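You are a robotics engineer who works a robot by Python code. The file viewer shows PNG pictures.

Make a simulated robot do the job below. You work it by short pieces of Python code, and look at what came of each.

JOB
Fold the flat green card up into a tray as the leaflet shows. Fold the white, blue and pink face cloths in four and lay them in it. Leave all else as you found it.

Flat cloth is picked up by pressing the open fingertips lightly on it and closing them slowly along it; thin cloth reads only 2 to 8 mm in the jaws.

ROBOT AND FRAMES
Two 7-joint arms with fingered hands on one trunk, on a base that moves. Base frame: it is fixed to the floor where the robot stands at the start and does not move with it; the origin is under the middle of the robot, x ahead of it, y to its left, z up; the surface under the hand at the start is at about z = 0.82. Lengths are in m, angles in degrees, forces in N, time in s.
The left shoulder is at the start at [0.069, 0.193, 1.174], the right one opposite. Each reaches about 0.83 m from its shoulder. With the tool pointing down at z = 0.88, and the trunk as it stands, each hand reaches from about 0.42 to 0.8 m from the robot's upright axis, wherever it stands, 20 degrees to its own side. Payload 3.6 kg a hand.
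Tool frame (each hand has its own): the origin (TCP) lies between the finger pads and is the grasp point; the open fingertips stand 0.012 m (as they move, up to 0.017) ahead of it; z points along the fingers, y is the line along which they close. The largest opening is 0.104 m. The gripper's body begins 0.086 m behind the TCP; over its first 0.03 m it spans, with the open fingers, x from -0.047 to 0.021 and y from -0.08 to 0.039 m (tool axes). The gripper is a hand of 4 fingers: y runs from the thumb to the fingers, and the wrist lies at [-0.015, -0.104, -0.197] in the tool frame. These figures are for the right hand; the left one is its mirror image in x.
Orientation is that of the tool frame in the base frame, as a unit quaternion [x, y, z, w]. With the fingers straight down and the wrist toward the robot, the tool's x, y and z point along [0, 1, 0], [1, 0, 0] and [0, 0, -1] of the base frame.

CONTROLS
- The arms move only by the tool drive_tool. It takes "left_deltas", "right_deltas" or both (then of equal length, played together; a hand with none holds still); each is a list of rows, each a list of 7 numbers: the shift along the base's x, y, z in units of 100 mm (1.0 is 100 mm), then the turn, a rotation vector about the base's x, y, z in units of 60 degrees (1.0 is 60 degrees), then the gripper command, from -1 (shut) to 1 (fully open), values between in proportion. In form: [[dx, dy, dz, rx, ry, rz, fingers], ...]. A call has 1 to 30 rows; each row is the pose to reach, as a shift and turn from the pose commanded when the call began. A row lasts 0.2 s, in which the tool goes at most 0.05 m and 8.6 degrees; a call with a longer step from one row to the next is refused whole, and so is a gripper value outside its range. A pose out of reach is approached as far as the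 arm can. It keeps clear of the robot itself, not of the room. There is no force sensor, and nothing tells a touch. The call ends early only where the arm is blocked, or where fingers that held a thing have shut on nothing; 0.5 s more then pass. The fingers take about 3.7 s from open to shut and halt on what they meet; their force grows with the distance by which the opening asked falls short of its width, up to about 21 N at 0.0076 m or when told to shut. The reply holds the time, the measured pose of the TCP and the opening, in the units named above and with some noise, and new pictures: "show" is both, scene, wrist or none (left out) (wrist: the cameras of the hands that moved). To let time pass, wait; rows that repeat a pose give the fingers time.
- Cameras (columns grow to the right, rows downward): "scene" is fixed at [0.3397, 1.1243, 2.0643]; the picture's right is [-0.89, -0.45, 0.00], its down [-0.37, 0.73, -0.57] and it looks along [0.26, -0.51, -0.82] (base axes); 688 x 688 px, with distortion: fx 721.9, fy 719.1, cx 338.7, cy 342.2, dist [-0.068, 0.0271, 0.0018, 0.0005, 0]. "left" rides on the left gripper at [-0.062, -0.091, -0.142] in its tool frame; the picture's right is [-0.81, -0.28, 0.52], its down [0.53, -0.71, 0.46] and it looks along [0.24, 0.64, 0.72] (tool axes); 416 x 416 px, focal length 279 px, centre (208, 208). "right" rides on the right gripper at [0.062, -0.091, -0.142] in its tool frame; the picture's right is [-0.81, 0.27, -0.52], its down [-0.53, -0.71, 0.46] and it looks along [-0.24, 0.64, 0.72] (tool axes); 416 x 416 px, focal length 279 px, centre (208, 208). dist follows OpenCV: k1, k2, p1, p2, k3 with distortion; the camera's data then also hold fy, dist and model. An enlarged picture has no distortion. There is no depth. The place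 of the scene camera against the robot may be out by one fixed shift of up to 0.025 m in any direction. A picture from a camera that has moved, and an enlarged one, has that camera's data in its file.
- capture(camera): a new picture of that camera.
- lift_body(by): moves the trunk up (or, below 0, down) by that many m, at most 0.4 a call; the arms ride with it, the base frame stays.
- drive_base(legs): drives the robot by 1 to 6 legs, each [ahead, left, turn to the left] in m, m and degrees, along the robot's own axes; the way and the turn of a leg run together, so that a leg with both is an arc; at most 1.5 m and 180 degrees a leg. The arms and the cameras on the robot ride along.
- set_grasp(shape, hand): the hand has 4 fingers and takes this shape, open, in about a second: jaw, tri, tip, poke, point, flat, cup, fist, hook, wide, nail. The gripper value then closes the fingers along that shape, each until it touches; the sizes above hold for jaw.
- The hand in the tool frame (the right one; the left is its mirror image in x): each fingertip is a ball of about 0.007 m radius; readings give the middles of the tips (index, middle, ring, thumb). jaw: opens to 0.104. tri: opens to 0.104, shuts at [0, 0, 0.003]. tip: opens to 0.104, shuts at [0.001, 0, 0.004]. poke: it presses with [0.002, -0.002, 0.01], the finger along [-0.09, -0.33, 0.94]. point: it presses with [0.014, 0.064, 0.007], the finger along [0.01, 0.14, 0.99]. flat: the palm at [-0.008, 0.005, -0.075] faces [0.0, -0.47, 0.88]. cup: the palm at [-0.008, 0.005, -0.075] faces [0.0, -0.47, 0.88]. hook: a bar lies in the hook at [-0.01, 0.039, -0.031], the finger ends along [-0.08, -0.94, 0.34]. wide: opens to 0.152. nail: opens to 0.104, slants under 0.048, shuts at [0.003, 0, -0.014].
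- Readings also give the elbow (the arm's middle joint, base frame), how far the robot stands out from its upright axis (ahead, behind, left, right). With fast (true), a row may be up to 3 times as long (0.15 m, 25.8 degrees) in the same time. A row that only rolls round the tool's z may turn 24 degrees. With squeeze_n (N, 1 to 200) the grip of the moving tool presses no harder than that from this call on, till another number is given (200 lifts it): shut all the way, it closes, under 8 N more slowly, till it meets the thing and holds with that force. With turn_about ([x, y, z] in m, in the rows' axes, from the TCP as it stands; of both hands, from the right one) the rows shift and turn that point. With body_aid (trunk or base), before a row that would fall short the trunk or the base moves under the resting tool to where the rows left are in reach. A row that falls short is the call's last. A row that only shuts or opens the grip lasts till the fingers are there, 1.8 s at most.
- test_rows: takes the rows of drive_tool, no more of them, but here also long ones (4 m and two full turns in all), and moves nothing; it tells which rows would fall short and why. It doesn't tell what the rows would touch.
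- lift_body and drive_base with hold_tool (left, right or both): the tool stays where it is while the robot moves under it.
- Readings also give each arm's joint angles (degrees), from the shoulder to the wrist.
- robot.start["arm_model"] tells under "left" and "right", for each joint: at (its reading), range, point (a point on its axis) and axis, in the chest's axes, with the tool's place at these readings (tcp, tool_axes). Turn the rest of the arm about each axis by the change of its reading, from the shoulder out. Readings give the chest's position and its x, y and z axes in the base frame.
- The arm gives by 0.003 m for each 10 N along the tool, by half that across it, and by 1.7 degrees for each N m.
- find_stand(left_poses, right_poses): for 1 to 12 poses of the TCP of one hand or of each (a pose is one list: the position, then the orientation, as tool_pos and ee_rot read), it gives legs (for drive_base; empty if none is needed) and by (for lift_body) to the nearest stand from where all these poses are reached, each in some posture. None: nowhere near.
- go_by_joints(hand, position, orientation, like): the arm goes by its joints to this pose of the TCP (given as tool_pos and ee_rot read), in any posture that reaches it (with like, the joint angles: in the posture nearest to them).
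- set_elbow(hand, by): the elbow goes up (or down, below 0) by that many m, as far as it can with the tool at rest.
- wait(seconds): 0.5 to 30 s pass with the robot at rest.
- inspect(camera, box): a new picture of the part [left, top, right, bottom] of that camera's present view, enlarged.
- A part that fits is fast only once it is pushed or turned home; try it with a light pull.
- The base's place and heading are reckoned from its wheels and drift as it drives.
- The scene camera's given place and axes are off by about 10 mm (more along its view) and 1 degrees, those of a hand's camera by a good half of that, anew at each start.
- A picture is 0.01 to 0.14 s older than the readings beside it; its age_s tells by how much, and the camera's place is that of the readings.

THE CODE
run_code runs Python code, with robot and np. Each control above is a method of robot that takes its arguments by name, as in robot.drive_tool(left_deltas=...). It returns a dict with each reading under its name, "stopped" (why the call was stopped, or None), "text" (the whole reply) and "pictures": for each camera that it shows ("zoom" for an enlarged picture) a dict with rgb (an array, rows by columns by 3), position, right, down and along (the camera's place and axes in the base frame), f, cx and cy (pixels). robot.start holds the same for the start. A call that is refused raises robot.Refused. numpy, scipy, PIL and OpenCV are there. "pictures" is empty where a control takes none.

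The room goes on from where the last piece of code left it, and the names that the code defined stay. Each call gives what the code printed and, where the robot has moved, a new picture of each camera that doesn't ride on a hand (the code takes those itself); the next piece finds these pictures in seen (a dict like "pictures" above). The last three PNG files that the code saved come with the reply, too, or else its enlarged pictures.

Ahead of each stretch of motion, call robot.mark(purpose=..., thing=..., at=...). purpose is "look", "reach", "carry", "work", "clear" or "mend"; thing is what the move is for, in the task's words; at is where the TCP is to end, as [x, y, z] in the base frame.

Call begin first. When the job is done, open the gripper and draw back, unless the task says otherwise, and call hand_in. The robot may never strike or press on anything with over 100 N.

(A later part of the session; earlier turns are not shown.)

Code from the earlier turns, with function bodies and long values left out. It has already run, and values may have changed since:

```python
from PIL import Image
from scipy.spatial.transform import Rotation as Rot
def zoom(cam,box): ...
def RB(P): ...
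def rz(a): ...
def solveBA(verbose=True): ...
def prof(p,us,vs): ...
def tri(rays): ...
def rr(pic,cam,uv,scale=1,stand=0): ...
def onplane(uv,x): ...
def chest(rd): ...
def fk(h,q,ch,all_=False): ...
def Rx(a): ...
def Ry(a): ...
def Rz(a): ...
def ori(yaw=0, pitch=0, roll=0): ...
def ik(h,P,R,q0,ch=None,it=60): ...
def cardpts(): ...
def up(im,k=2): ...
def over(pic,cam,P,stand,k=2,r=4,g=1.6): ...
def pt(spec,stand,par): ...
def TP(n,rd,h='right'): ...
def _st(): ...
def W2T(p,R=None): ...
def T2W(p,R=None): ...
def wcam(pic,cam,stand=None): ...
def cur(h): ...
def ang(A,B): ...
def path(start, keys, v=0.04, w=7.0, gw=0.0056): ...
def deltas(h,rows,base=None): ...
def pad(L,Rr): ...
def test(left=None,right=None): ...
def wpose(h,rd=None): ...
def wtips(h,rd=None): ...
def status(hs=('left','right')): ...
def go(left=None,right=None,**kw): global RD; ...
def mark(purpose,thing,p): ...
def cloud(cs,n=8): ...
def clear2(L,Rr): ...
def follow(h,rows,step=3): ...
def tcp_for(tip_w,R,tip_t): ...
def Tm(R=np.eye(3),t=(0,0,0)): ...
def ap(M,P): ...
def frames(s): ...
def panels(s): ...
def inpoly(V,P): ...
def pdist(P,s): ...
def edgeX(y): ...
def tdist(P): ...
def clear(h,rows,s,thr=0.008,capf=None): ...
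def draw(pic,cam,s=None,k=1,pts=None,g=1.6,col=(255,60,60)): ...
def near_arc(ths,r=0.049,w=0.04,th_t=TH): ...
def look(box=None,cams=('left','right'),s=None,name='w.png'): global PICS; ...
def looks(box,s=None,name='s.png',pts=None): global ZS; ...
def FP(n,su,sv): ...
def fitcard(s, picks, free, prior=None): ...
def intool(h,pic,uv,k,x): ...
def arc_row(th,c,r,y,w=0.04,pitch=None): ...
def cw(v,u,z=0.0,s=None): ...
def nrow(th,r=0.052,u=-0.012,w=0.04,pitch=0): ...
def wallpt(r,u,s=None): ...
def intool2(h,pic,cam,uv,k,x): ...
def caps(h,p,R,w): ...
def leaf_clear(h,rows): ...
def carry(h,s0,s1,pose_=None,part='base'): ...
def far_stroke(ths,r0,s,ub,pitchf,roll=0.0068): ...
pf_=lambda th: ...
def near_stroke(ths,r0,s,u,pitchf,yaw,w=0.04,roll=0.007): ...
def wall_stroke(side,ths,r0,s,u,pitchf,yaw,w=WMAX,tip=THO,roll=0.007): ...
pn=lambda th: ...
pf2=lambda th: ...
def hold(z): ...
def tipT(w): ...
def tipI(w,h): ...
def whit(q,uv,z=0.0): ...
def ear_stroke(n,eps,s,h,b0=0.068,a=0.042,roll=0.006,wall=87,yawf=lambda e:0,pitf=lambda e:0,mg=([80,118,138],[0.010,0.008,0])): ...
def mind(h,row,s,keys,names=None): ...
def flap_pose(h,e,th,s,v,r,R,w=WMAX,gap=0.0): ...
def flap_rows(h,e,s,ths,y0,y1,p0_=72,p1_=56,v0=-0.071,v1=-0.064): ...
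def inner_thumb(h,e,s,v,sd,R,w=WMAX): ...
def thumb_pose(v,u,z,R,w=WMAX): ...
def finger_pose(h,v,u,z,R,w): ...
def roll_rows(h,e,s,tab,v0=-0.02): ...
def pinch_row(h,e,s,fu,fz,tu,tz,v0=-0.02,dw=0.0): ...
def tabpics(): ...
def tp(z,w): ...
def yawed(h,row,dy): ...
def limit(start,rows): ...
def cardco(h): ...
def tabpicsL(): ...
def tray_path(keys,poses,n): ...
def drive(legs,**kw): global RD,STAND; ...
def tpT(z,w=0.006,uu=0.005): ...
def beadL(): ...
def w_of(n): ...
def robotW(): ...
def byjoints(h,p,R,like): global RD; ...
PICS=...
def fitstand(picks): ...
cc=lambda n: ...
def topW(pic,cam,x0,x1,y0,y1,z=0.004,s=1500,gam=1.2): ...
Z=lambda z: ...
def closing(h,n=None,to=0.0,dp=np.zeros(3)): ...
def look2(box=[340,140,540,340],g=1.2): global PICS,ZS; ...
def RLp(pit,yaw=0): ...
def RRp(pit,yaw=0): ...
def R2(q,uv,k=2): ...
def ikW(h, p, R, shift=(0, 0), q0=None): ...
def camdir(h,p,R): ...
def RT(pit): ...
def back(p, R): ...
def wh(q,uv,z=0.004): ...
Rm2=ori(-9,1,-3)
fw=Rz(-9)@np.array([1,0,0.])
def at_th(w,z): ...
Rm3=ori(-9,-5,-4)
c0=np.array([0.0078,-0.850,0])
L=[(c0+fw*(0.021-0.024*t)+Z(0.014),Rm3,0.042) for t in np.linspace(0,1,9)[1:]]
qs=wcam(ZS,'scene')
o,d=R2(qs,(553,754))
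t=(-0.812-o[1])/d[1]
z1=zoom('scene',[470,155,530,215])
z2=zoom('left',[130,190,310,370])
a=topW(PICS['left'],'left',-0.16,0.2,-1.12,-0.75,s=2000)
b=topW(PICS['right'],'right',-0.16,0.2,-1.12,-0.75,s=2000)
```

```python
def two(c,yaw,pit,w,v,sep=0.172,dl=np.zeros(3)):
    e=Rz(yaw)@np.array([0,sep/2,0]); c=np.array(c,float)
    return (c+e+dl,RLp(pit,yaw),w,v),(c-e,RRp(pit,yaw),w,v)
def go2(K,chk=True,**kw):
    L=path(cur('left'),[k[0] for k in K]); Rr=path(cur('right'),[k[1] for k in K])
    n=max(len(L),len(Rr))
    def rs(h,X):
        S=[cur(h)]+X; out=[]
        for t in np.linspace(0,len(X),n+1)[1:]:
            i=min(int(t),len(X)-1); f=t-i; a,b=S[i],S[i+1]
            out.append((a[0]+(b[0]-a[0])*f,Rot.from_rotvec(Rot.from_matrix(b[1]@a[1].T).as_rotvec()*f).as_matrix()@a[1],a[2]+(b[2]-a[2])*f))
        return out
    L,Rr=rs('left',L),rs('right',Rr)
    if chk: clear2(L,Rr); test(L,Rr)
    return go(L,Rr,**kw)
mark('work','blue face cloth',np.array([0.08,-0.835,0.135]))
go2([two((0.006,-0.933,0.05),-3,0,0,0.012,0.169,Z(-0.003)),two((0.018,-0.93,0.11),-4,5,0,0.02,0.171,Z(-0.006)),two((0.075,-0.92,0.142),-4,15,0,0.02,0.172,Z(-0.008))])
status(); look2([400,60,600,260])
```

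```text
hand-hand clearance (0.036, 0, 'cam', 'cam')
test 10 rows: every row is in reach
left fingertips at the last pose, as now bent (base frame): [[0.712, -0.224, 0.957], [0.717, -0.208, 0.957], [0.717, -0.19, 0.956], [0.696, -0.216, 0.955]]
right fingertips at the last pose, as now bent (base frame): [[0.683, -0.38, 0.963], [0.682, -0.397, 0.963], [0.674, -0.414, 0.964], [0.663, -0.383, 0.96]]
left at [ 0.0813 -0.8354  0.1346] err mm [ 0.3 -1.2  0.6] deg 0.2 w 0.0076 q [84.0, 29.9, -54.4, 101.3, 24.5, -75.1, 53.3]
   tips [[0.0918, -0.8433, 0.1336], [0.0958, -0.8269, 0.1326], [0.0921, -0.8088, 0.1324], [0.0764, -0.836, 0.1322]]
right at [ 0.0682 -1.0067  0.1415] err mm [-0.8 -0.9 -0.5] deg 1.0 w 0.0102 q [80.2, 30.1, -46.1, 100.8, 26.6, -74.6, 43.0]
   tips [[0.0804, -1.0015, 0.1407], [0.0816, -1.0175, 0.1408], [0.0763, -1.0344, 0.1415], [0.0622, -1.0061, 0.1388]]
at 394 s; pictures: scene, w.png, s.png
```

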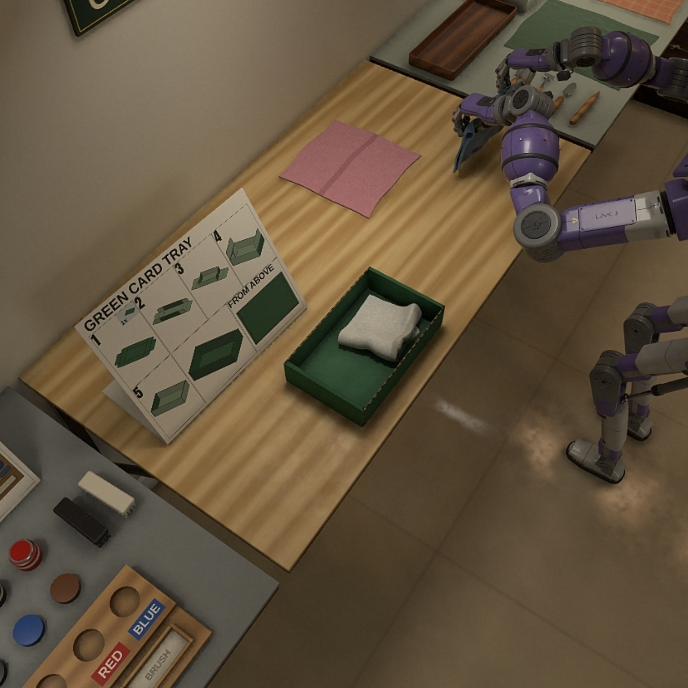

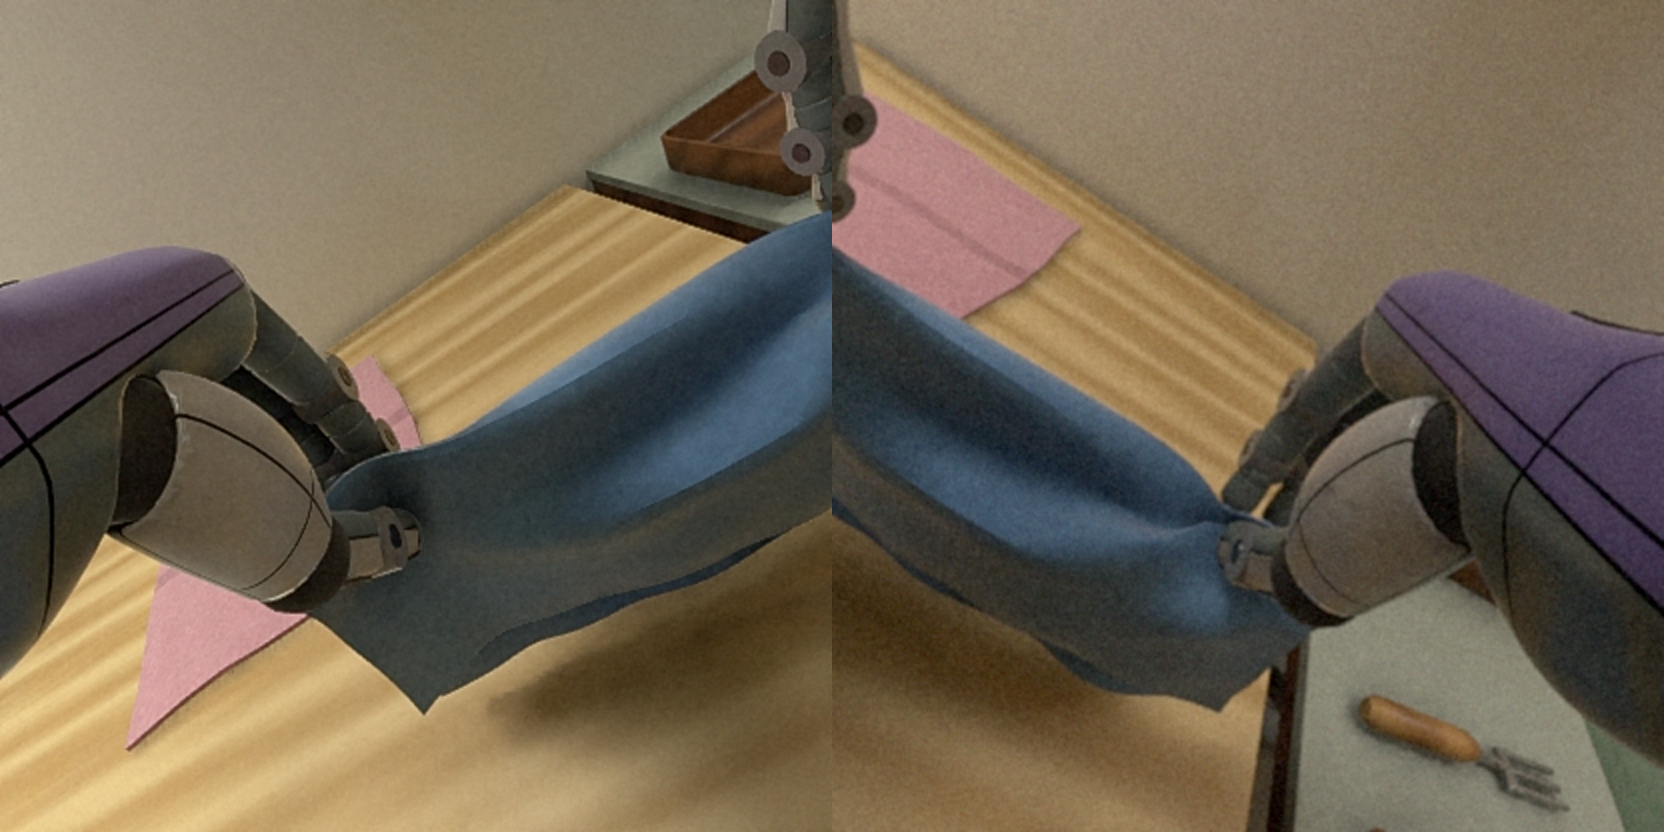

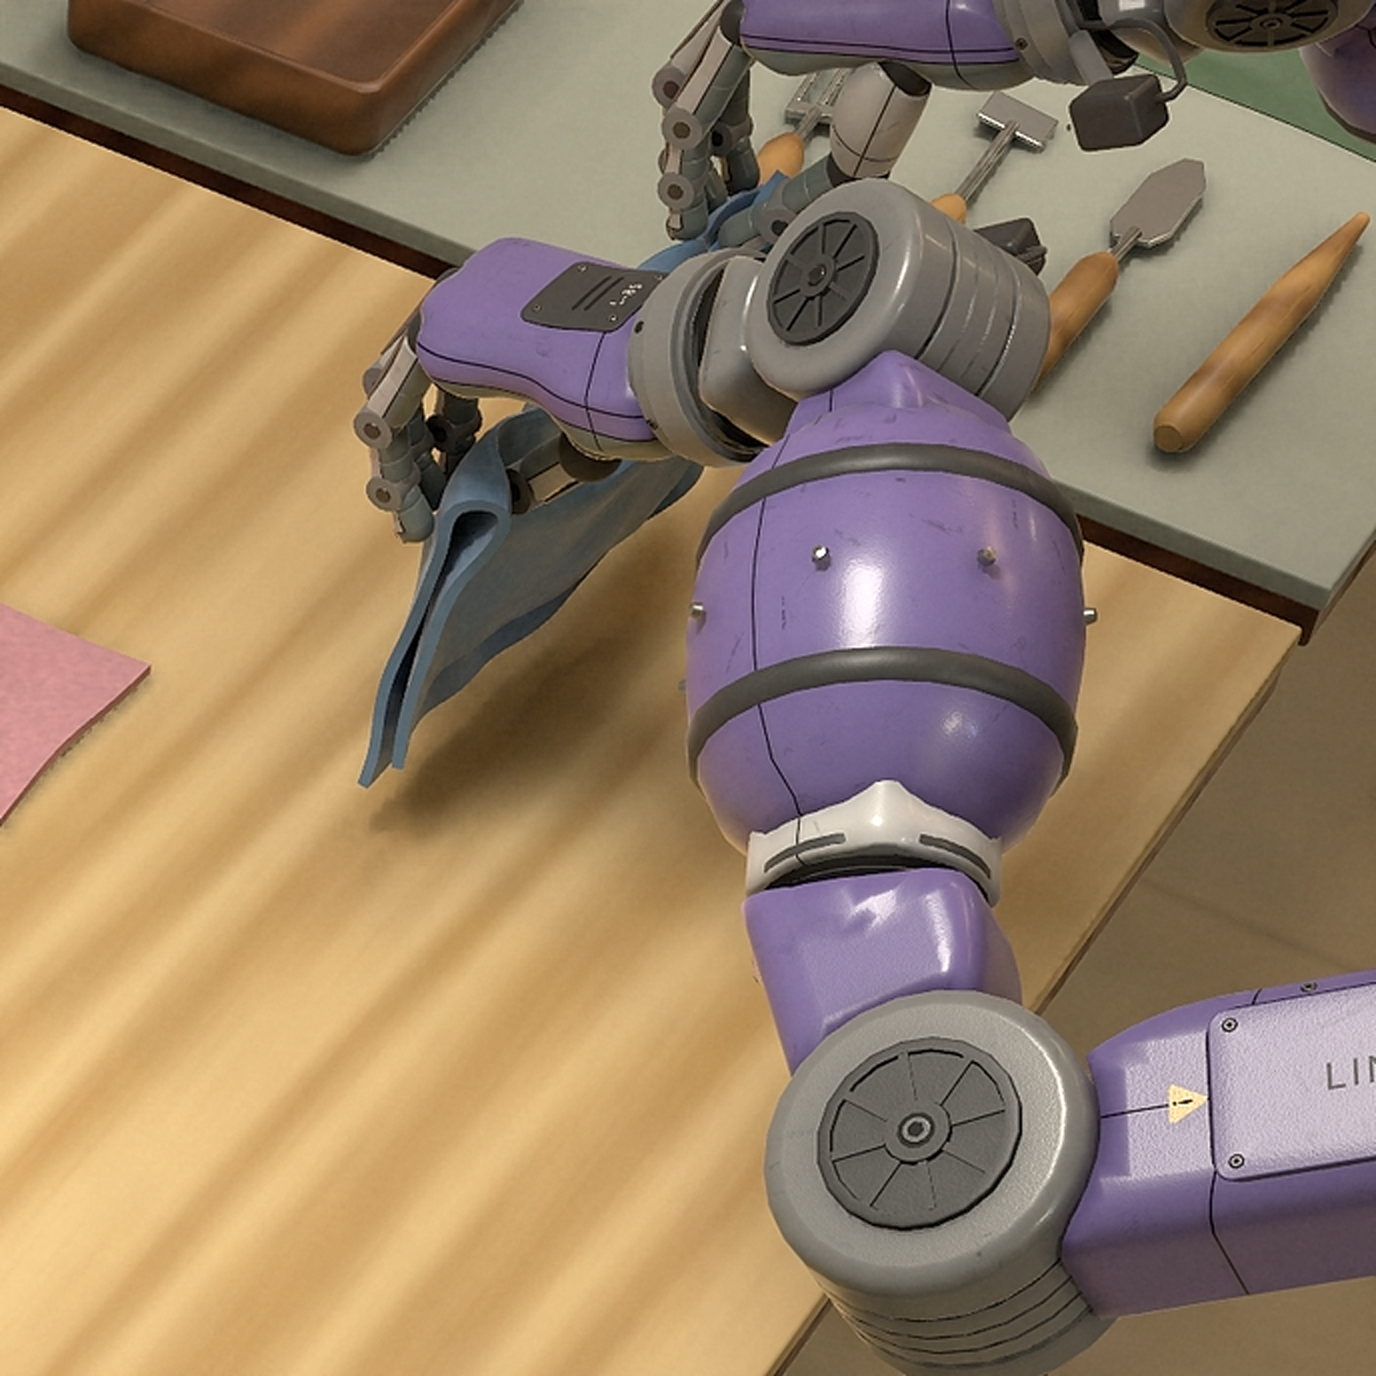

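```python
c0=np.array([0.075,-0.92,0]); f4=Rz(-4)@np.array([1,0,0.])
keys=[(-0.009,0.108,19,0.0,-0.008),(-0.042,0.09,23,0.003,-0.007),(-0.08,0.057,27,0.006,-0.004),(-0.108,0.028,30,0.008,0),(-0.128,0.021,30,0.008,0)]
mark('work','blue face cloth',np.array([-0.04,-0.825,0.021]))
go2([two(c0+f4*x+Z(z),-4,p,0,0.018,0.173,f4*dx+Z(dz)) for x,z,p,dx,dz in keys])
status(); look2([420,90,600,270])
```

```text
hand-hand clearance (0.051, 0, 'cam', 'cam')
test 11 rows: every row is in reach
left fingertips at the last pose, as now bent (base frame): [[0.594, -0.201, 0.847], [0.599, -0.186, 0.846], [0.598, -0.168, 0.844], [0.58, -0.193, 0.841]]
right fingertips at the last pose, as now bent (base frame): [[0.557, -0.357, 0.845], [0.555, -0.374, 0.845], [0.548, -0.391, 0.845], [0.539, -0.36, 0.838]]
left at [-0.0392 -0.8264  0.022 ] err mm [-0.5 -1.   1. ] deg 0.4 w 0.0079 q [54.4, 38.9, -62.4, 121.7, -19.7, -66.5, 75.1]
   tips [[-0.0283, -0.8333, 0.0248], [-0.0246, -0.8179, 0.0234], [-0.028, -0.7998, 0.0214], [-0.0433, -0.8271, 0.0185]]
right at [-0.0597 -0.9989  0.0209] err mm [-1.  -1.5 -0.1] deg 0.8 w 0.0102 q [43.8, 41.3, -48.8, 123.4, -16.0, -57.7, 65.2]
   tips [[-0.0476, -0.9939, 0.024], [-0.0466, -1.0097, 0.0237], [-0.0519, -1.0266, 0.023], [-0.0648, -0.9983, 0.0167]]
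at 396 s; pictures: scene, w.png, s.png
```

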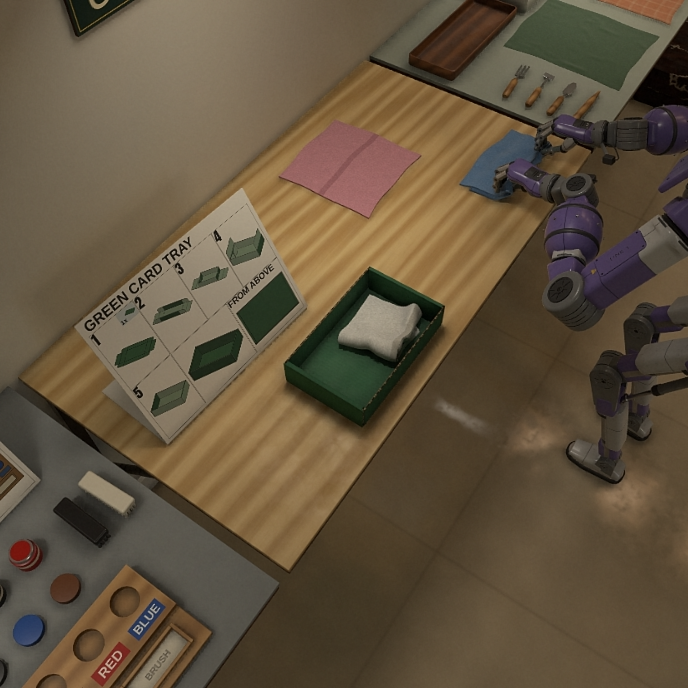

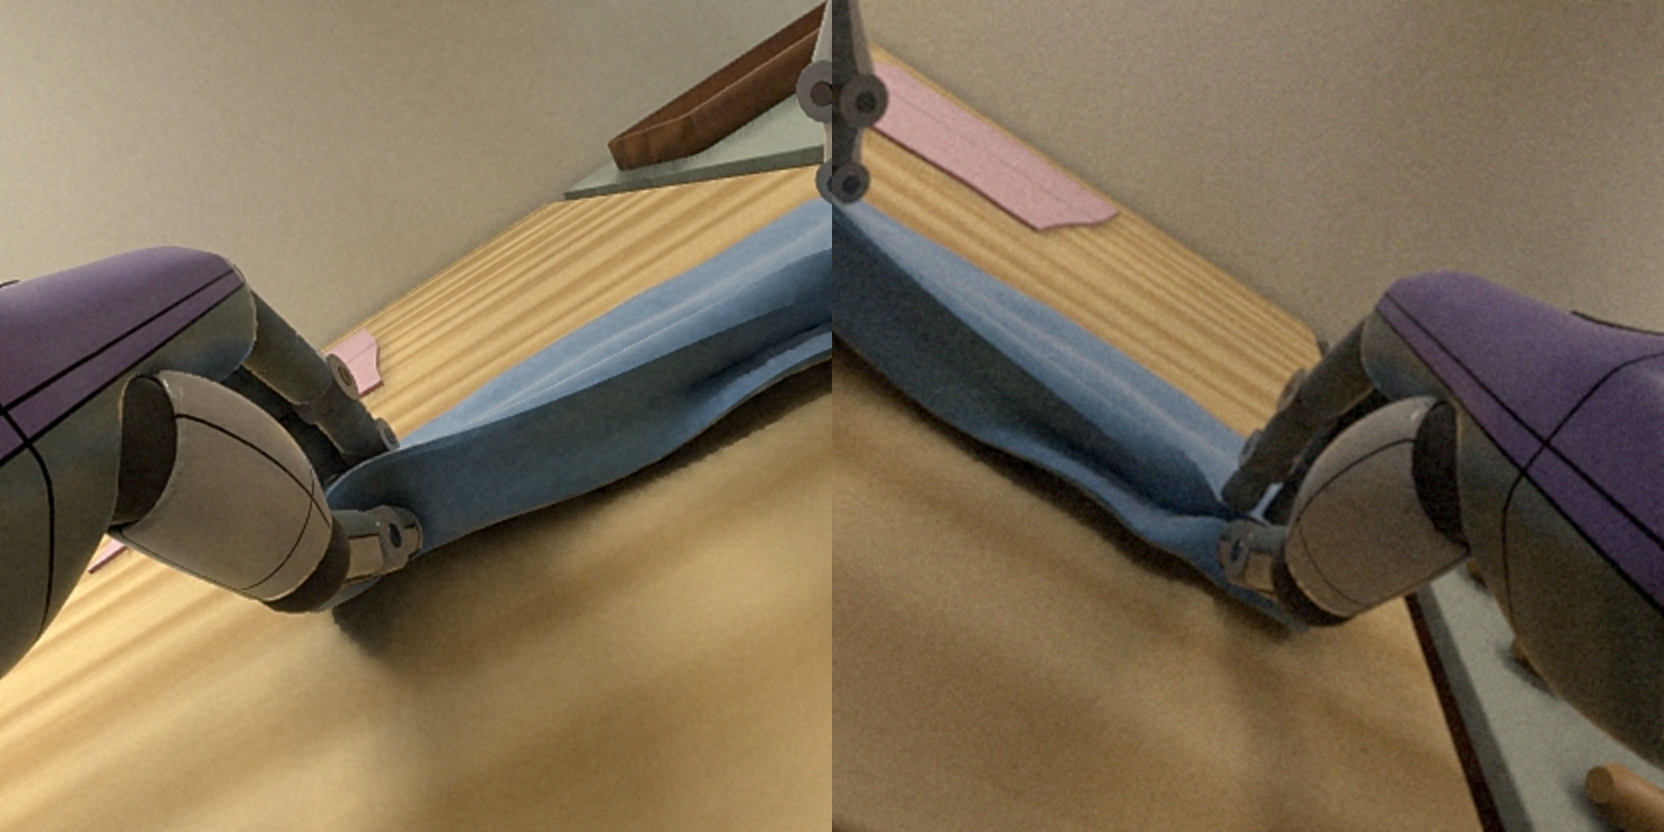

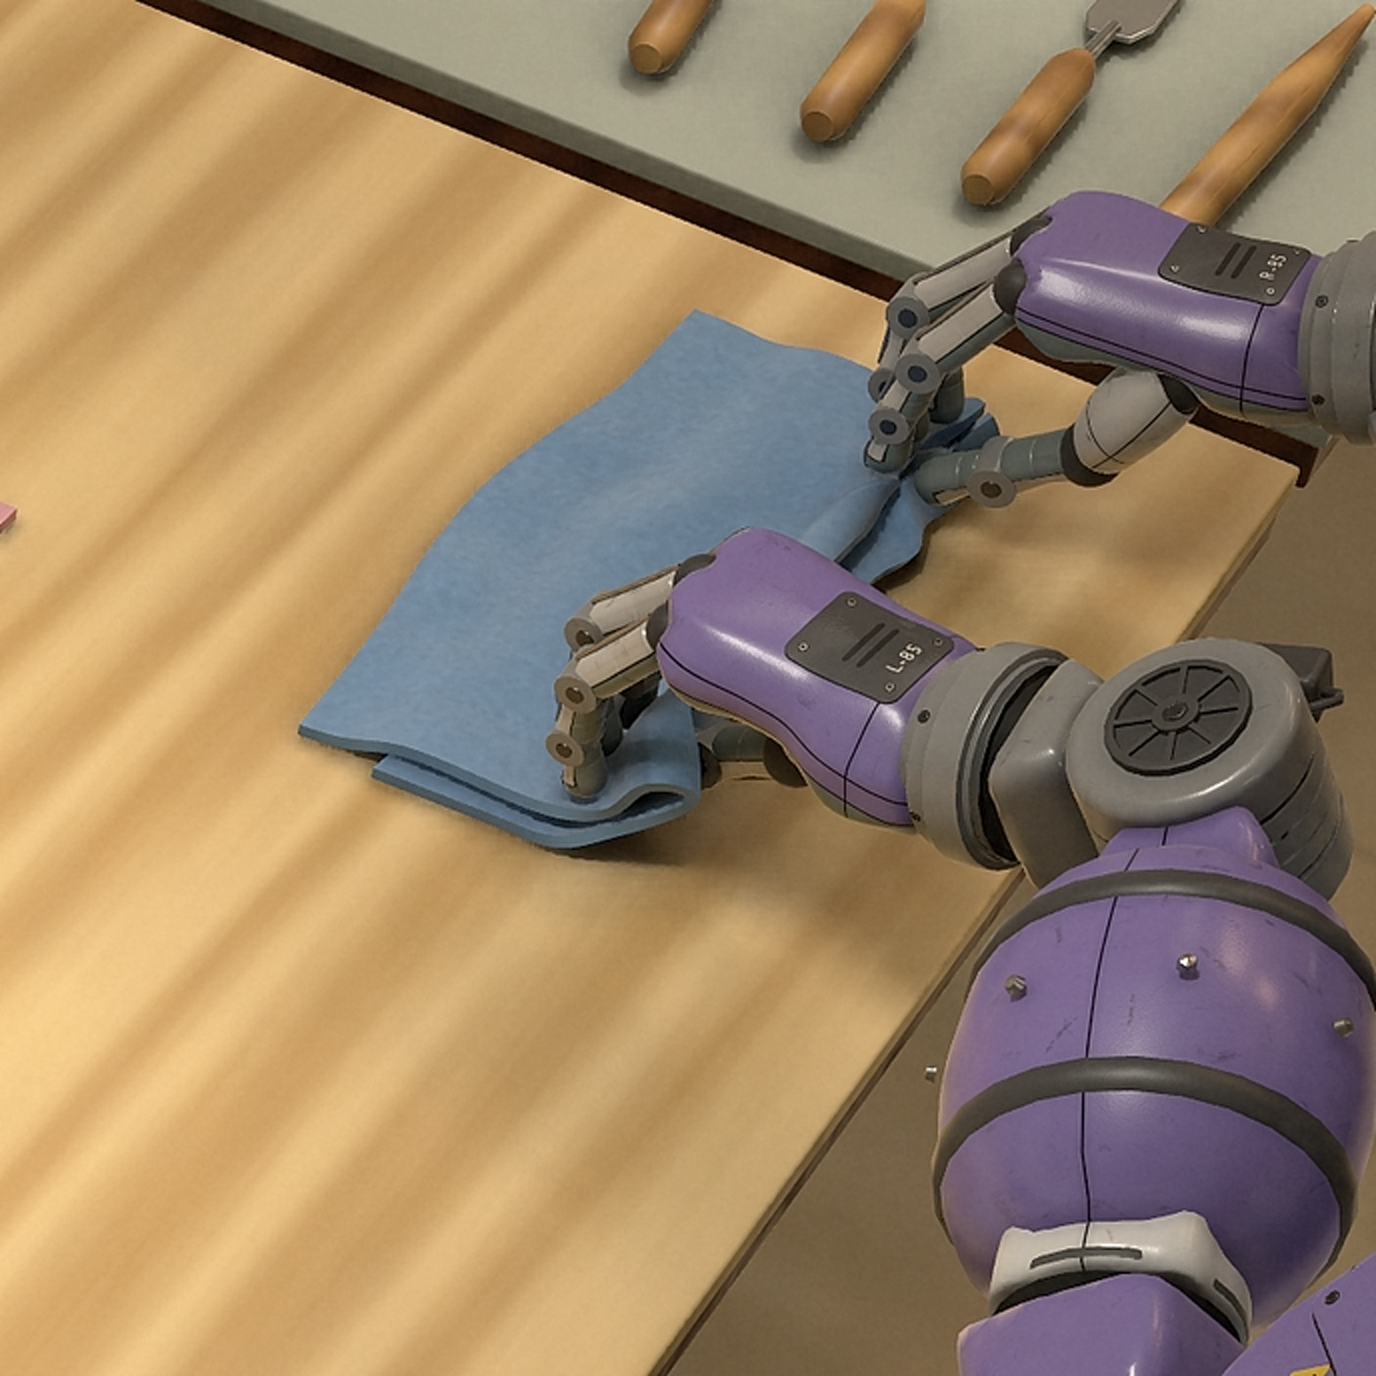

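```python
def bytip(h,tip,R,w):
    t=np.array([0.003 if h=='left' else -0.003,0.0075+w/2,0.004]); return np.array(tip)-R@t
tl=wtips('left')[:2].mean(0) if False else np.array([-0.0262,-0.8246,0]); tr=np.array([-0.0465,-1.0005,0])
def kk(h,t,x,z,p,w,v=0.01):
    R=RLp(p,-4) if h=='left' else RRp(p,-4); return (bytip(h,t+f4*x+Z(z),R,w),R,w,v)
K=[(kk('left',tl,x,z,p,w),kk('right',tr,x,z,p,w)) for x,z,p,w in[(-0.001,0.026,27,0.018),(-0.003,0.026,16,0.034),(-0.006,0.023,7,0.052)]]
mark('work','blue face cloth',K[-1][0][0])
go2(K); status(); look2([440,100,580,240])
```

```text
hand-hand clearance (0.052, 9, 'cam', 'cam')
test 10 rows: every row is in reach
left fingertips at the last pose, as now bent (base frame): [[0.568, -0.194, 0.844], [0.572, -0.179, 0.843], [0.571, -0.161, 0.844], [0.553, -0.186, 0.845]]
right fingertips at the last pose, as now bent (base frame): [[0.529, -0.355, 0.842], [0.528, -0.371, 0.842], [0.52, -0.387, 0.843], [0.511, -0.356, 0.843]]
left at [-0.0661 -0.8231  0.0239] err mm [-0.2 -1.5  0.8] deg 0.3 w 0.0502 q [63.6, 37.3, -58.4, 123.4, 13.6, -82.1, 64.6]
   tips [[-0.0341, -0.8346, 0.0243], [-0.0314, -0.8174, 0.0229], [-0.0278, -0.8006, 0.0257], [-0.0985, -0.8178, 0.0163]]
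right at [-0.0869 -0.9984  0.0221] err mm [-0.7 -1.6 -1. ] deg 0.6 w 0.0518 q [55.9, 41.0, -48.5, 125.0, 16.6, -77.9, 55.1]
   tips [[-0.0537, -0.9925, 0.0222], [-0.0531, -1.0099, 0.0213], [-0.0543, -1.0266, 0.0239], [-0.1208, -0.9979, 0.015]]
at 399 s; pictures: scene, w.png, s.png
```

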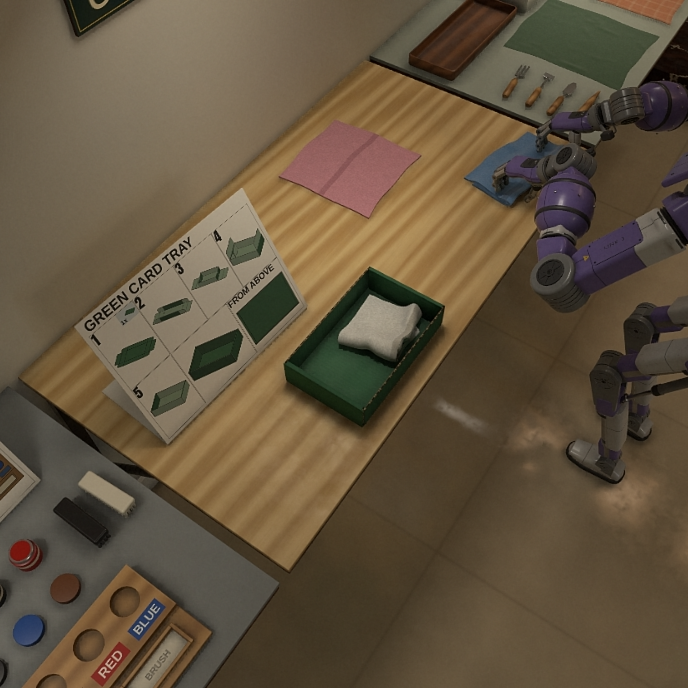

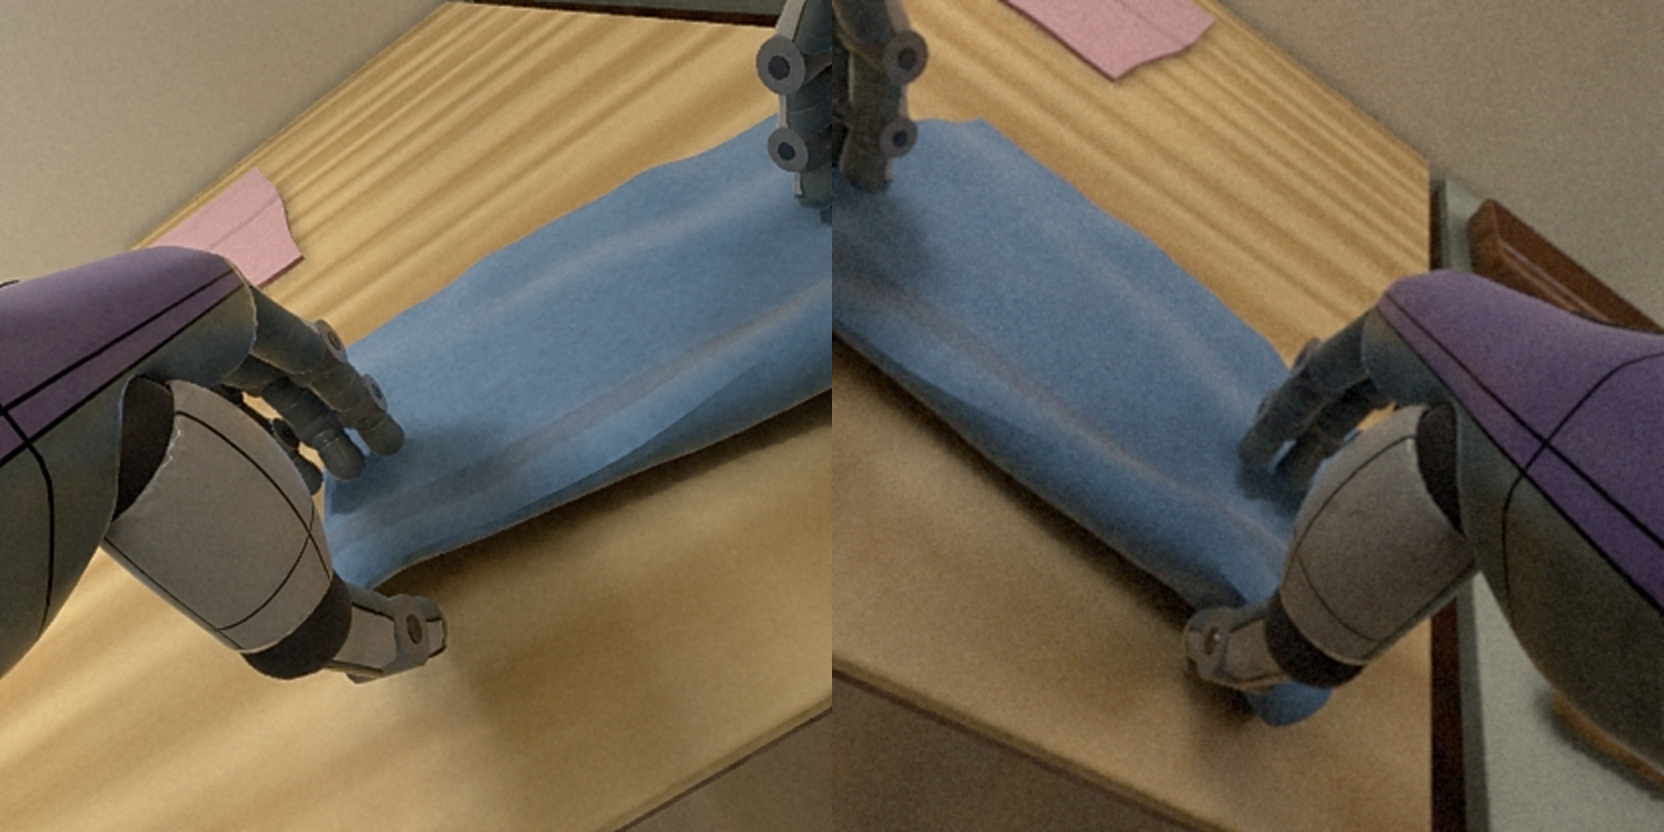

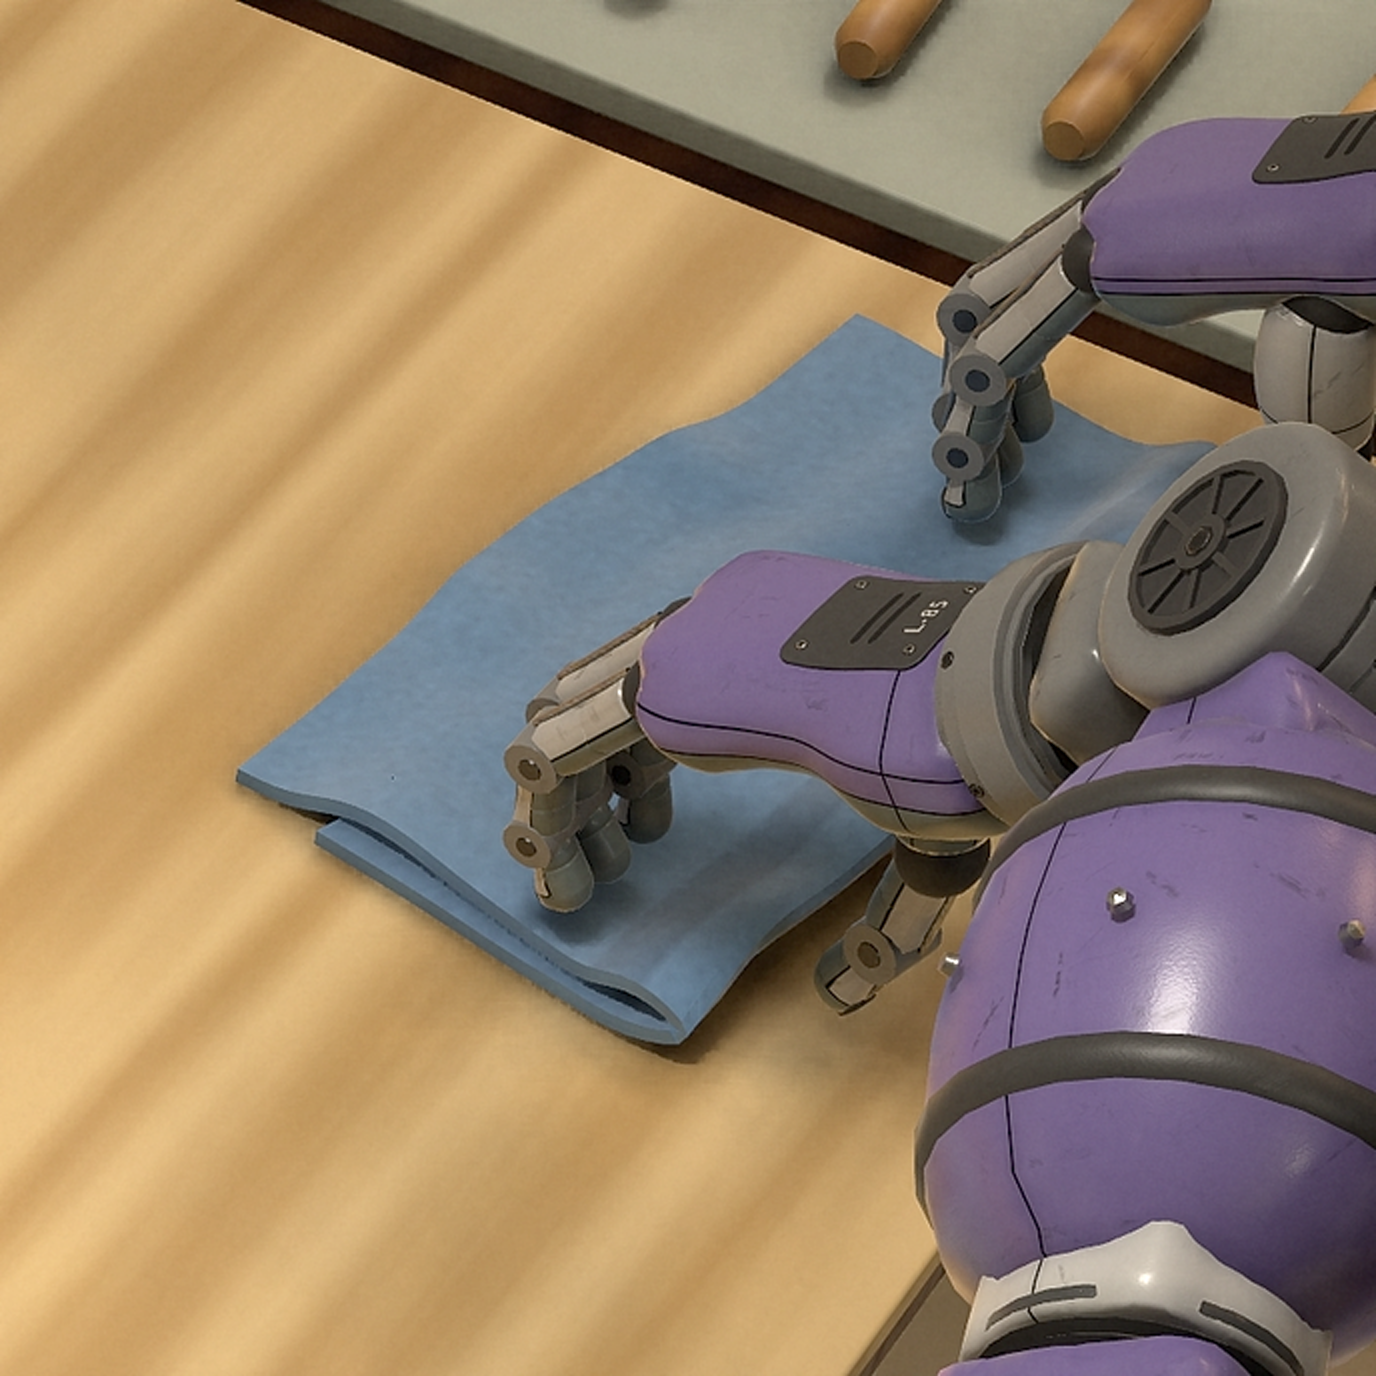

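```python
qs=wcam(ZS,'scene'); ql=wcam(PICS['left'],'left'); qr=wcam(PICS['right'],'right')
print('top FL',wh(qs,(237,769),0.005),'bot FL',wh(qs,(316,831),0.004),'fold L',wh(qs,(686,1030),0.011),'FR',wh(qs,(857,314),0.005),wh(qs,(857,314),0.01),'fold R',wh(qr,(455,725),0.012))
a=topW(PICS['left'],'left',-0.16,0.12,-1.10,-0.75,z=0.01,s=1600); b=topW(PICS['right'],'right',-0.16,0.12,-1.10,-0.75,z=0.01,s=1600); c=topW(ZS,'scene',-0.16,0.12,-1.10,-0.75,z=0.01,s=1600)
Image.fromarray(np.hstack([a,b,c])).save('t.png')
```

```text
top FL [ 0.069 -0.817] bot FL [ 0.042 -0.808] fold L [-0.07  -0.787] FR [ 0.007 -1.062] [ 0.005 -1.056] fold R [-0.132 -1.028]
at 399 s; pictures: t.png
```

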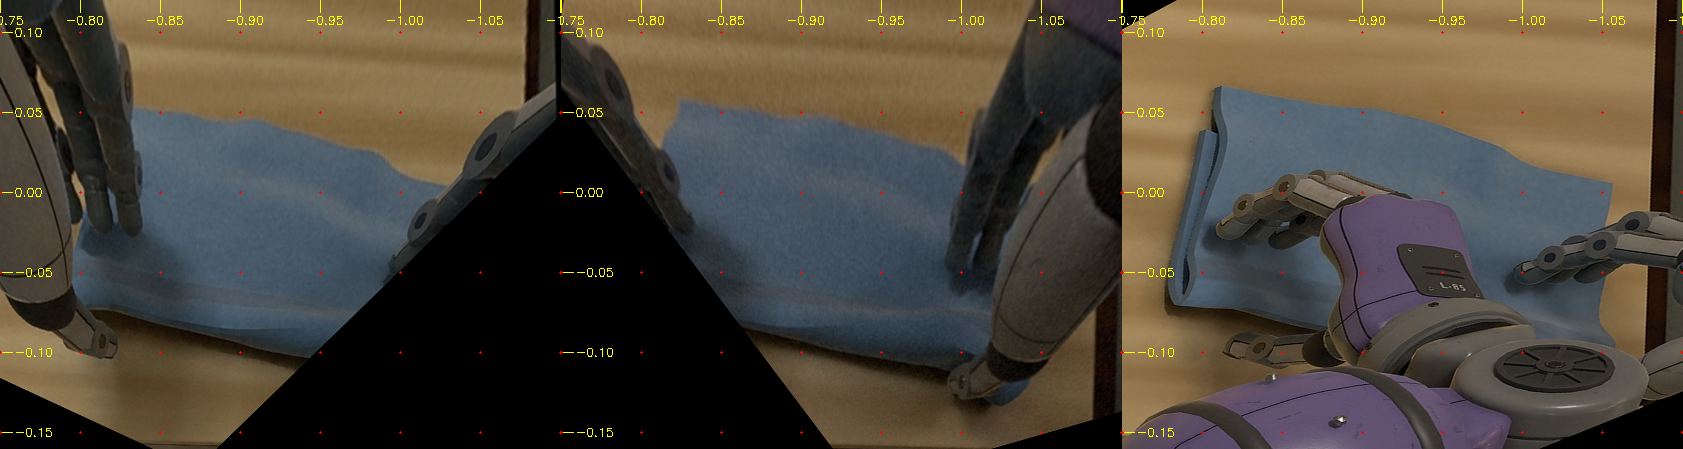

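```python
f13=Rz(-13)@np.array([1,0,0.])
tl=np.array([-0.039,-0.824,0]); tr=np.array([-0.080,-0.994,0])
def kk(h,t,x,z,p,w,v=0.006):
    R=ori(-11,p,-3) if h=='left' else ori(-6,p,3); return (bytip(h,t+f13*x+Z(z),R,w),R,w,v)
K=[(kk('left',tl,0.003,0.0185,1,0.052,0.012),kk('right',tr,0.003,0.020,1,0.052,0.012)),(kk('left',tl,-0.003,0.0155,0,0.052),kk('right',tr,-0.003,0.0172,0,0.052)),(kk('left',tl,-0.022,0.0155,0,0.052),kk('right',tr,-0.022,0.0172,0,0.052))]
mark('mend','blue face cloth',K[-1][0][0])
go2(K); status(); look2([440,100,580,240])
qs=wcam(ZS,'scene')
a=topW(PICS['left'],'left',-0.16,0.12,-1.10,-0.75,z=0.01,s=1600); b=topW(PICS['right'],'right',-0.16,0.12,-1.10,-0.75,z=0.01,s=1600); c=topW(ZS,'scene',-0.16,0.12,-1.10,-0.75,z=0.01,s=1600)
Image.fromarray(np.hstack([a,b,c])).save('t.png')
```

```text
hand-hand clearance (0.034, 2, 'cam', 'cam')
test 7 rows: every row is in reach
left fingertips at the last pose, as now bent (base frame): [[0.56, -0.193, 0.839], [0.565, -0.176, 0.838], [0.571, -0.16, 0.841], [0.498, -0.167, 0.84]]
right fingertips at the last pose, as now bent (base frame): [[0.504, -0.34, 0.839], [0.5, -0.356, 0.838], [0.497, -0.373, 0.841], [0.436, -0.331, 0.84]]
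left at [-0.0936 -0.8163  0.0207] err mm [ 0.3 -0.9  1. ] deg 0.5 w 0.0505 q [63.9, 38.1, -57.6, 125.7, 20.8, -86.6, 62.3]
   tips [[-0.0621, -0.8288, 0.0172], [-0.059, -0.8116, 0.0161], [-0.0545, -0.7951, 0.019], [-0.1264, -0.8096, 0.0169]]
right at [-0.1353 -0.9843  0.0211] err mm [-0.9 -1.5 -0.3] deg 0.5 w 0.0518 q [54.5, 37.9, -49.4, 131.2, 16.6, -92.5, 60.4]
   tips [[-0.102, -0.9814, 0.0171], [-0.103, -0.9988, 0.0164], [-0.1053, -1.0153, 0.0193], [-0.1697, -0.9808, 0.0181]]
at 401 s; pictures: scene, w.png, s.png, t.png
```

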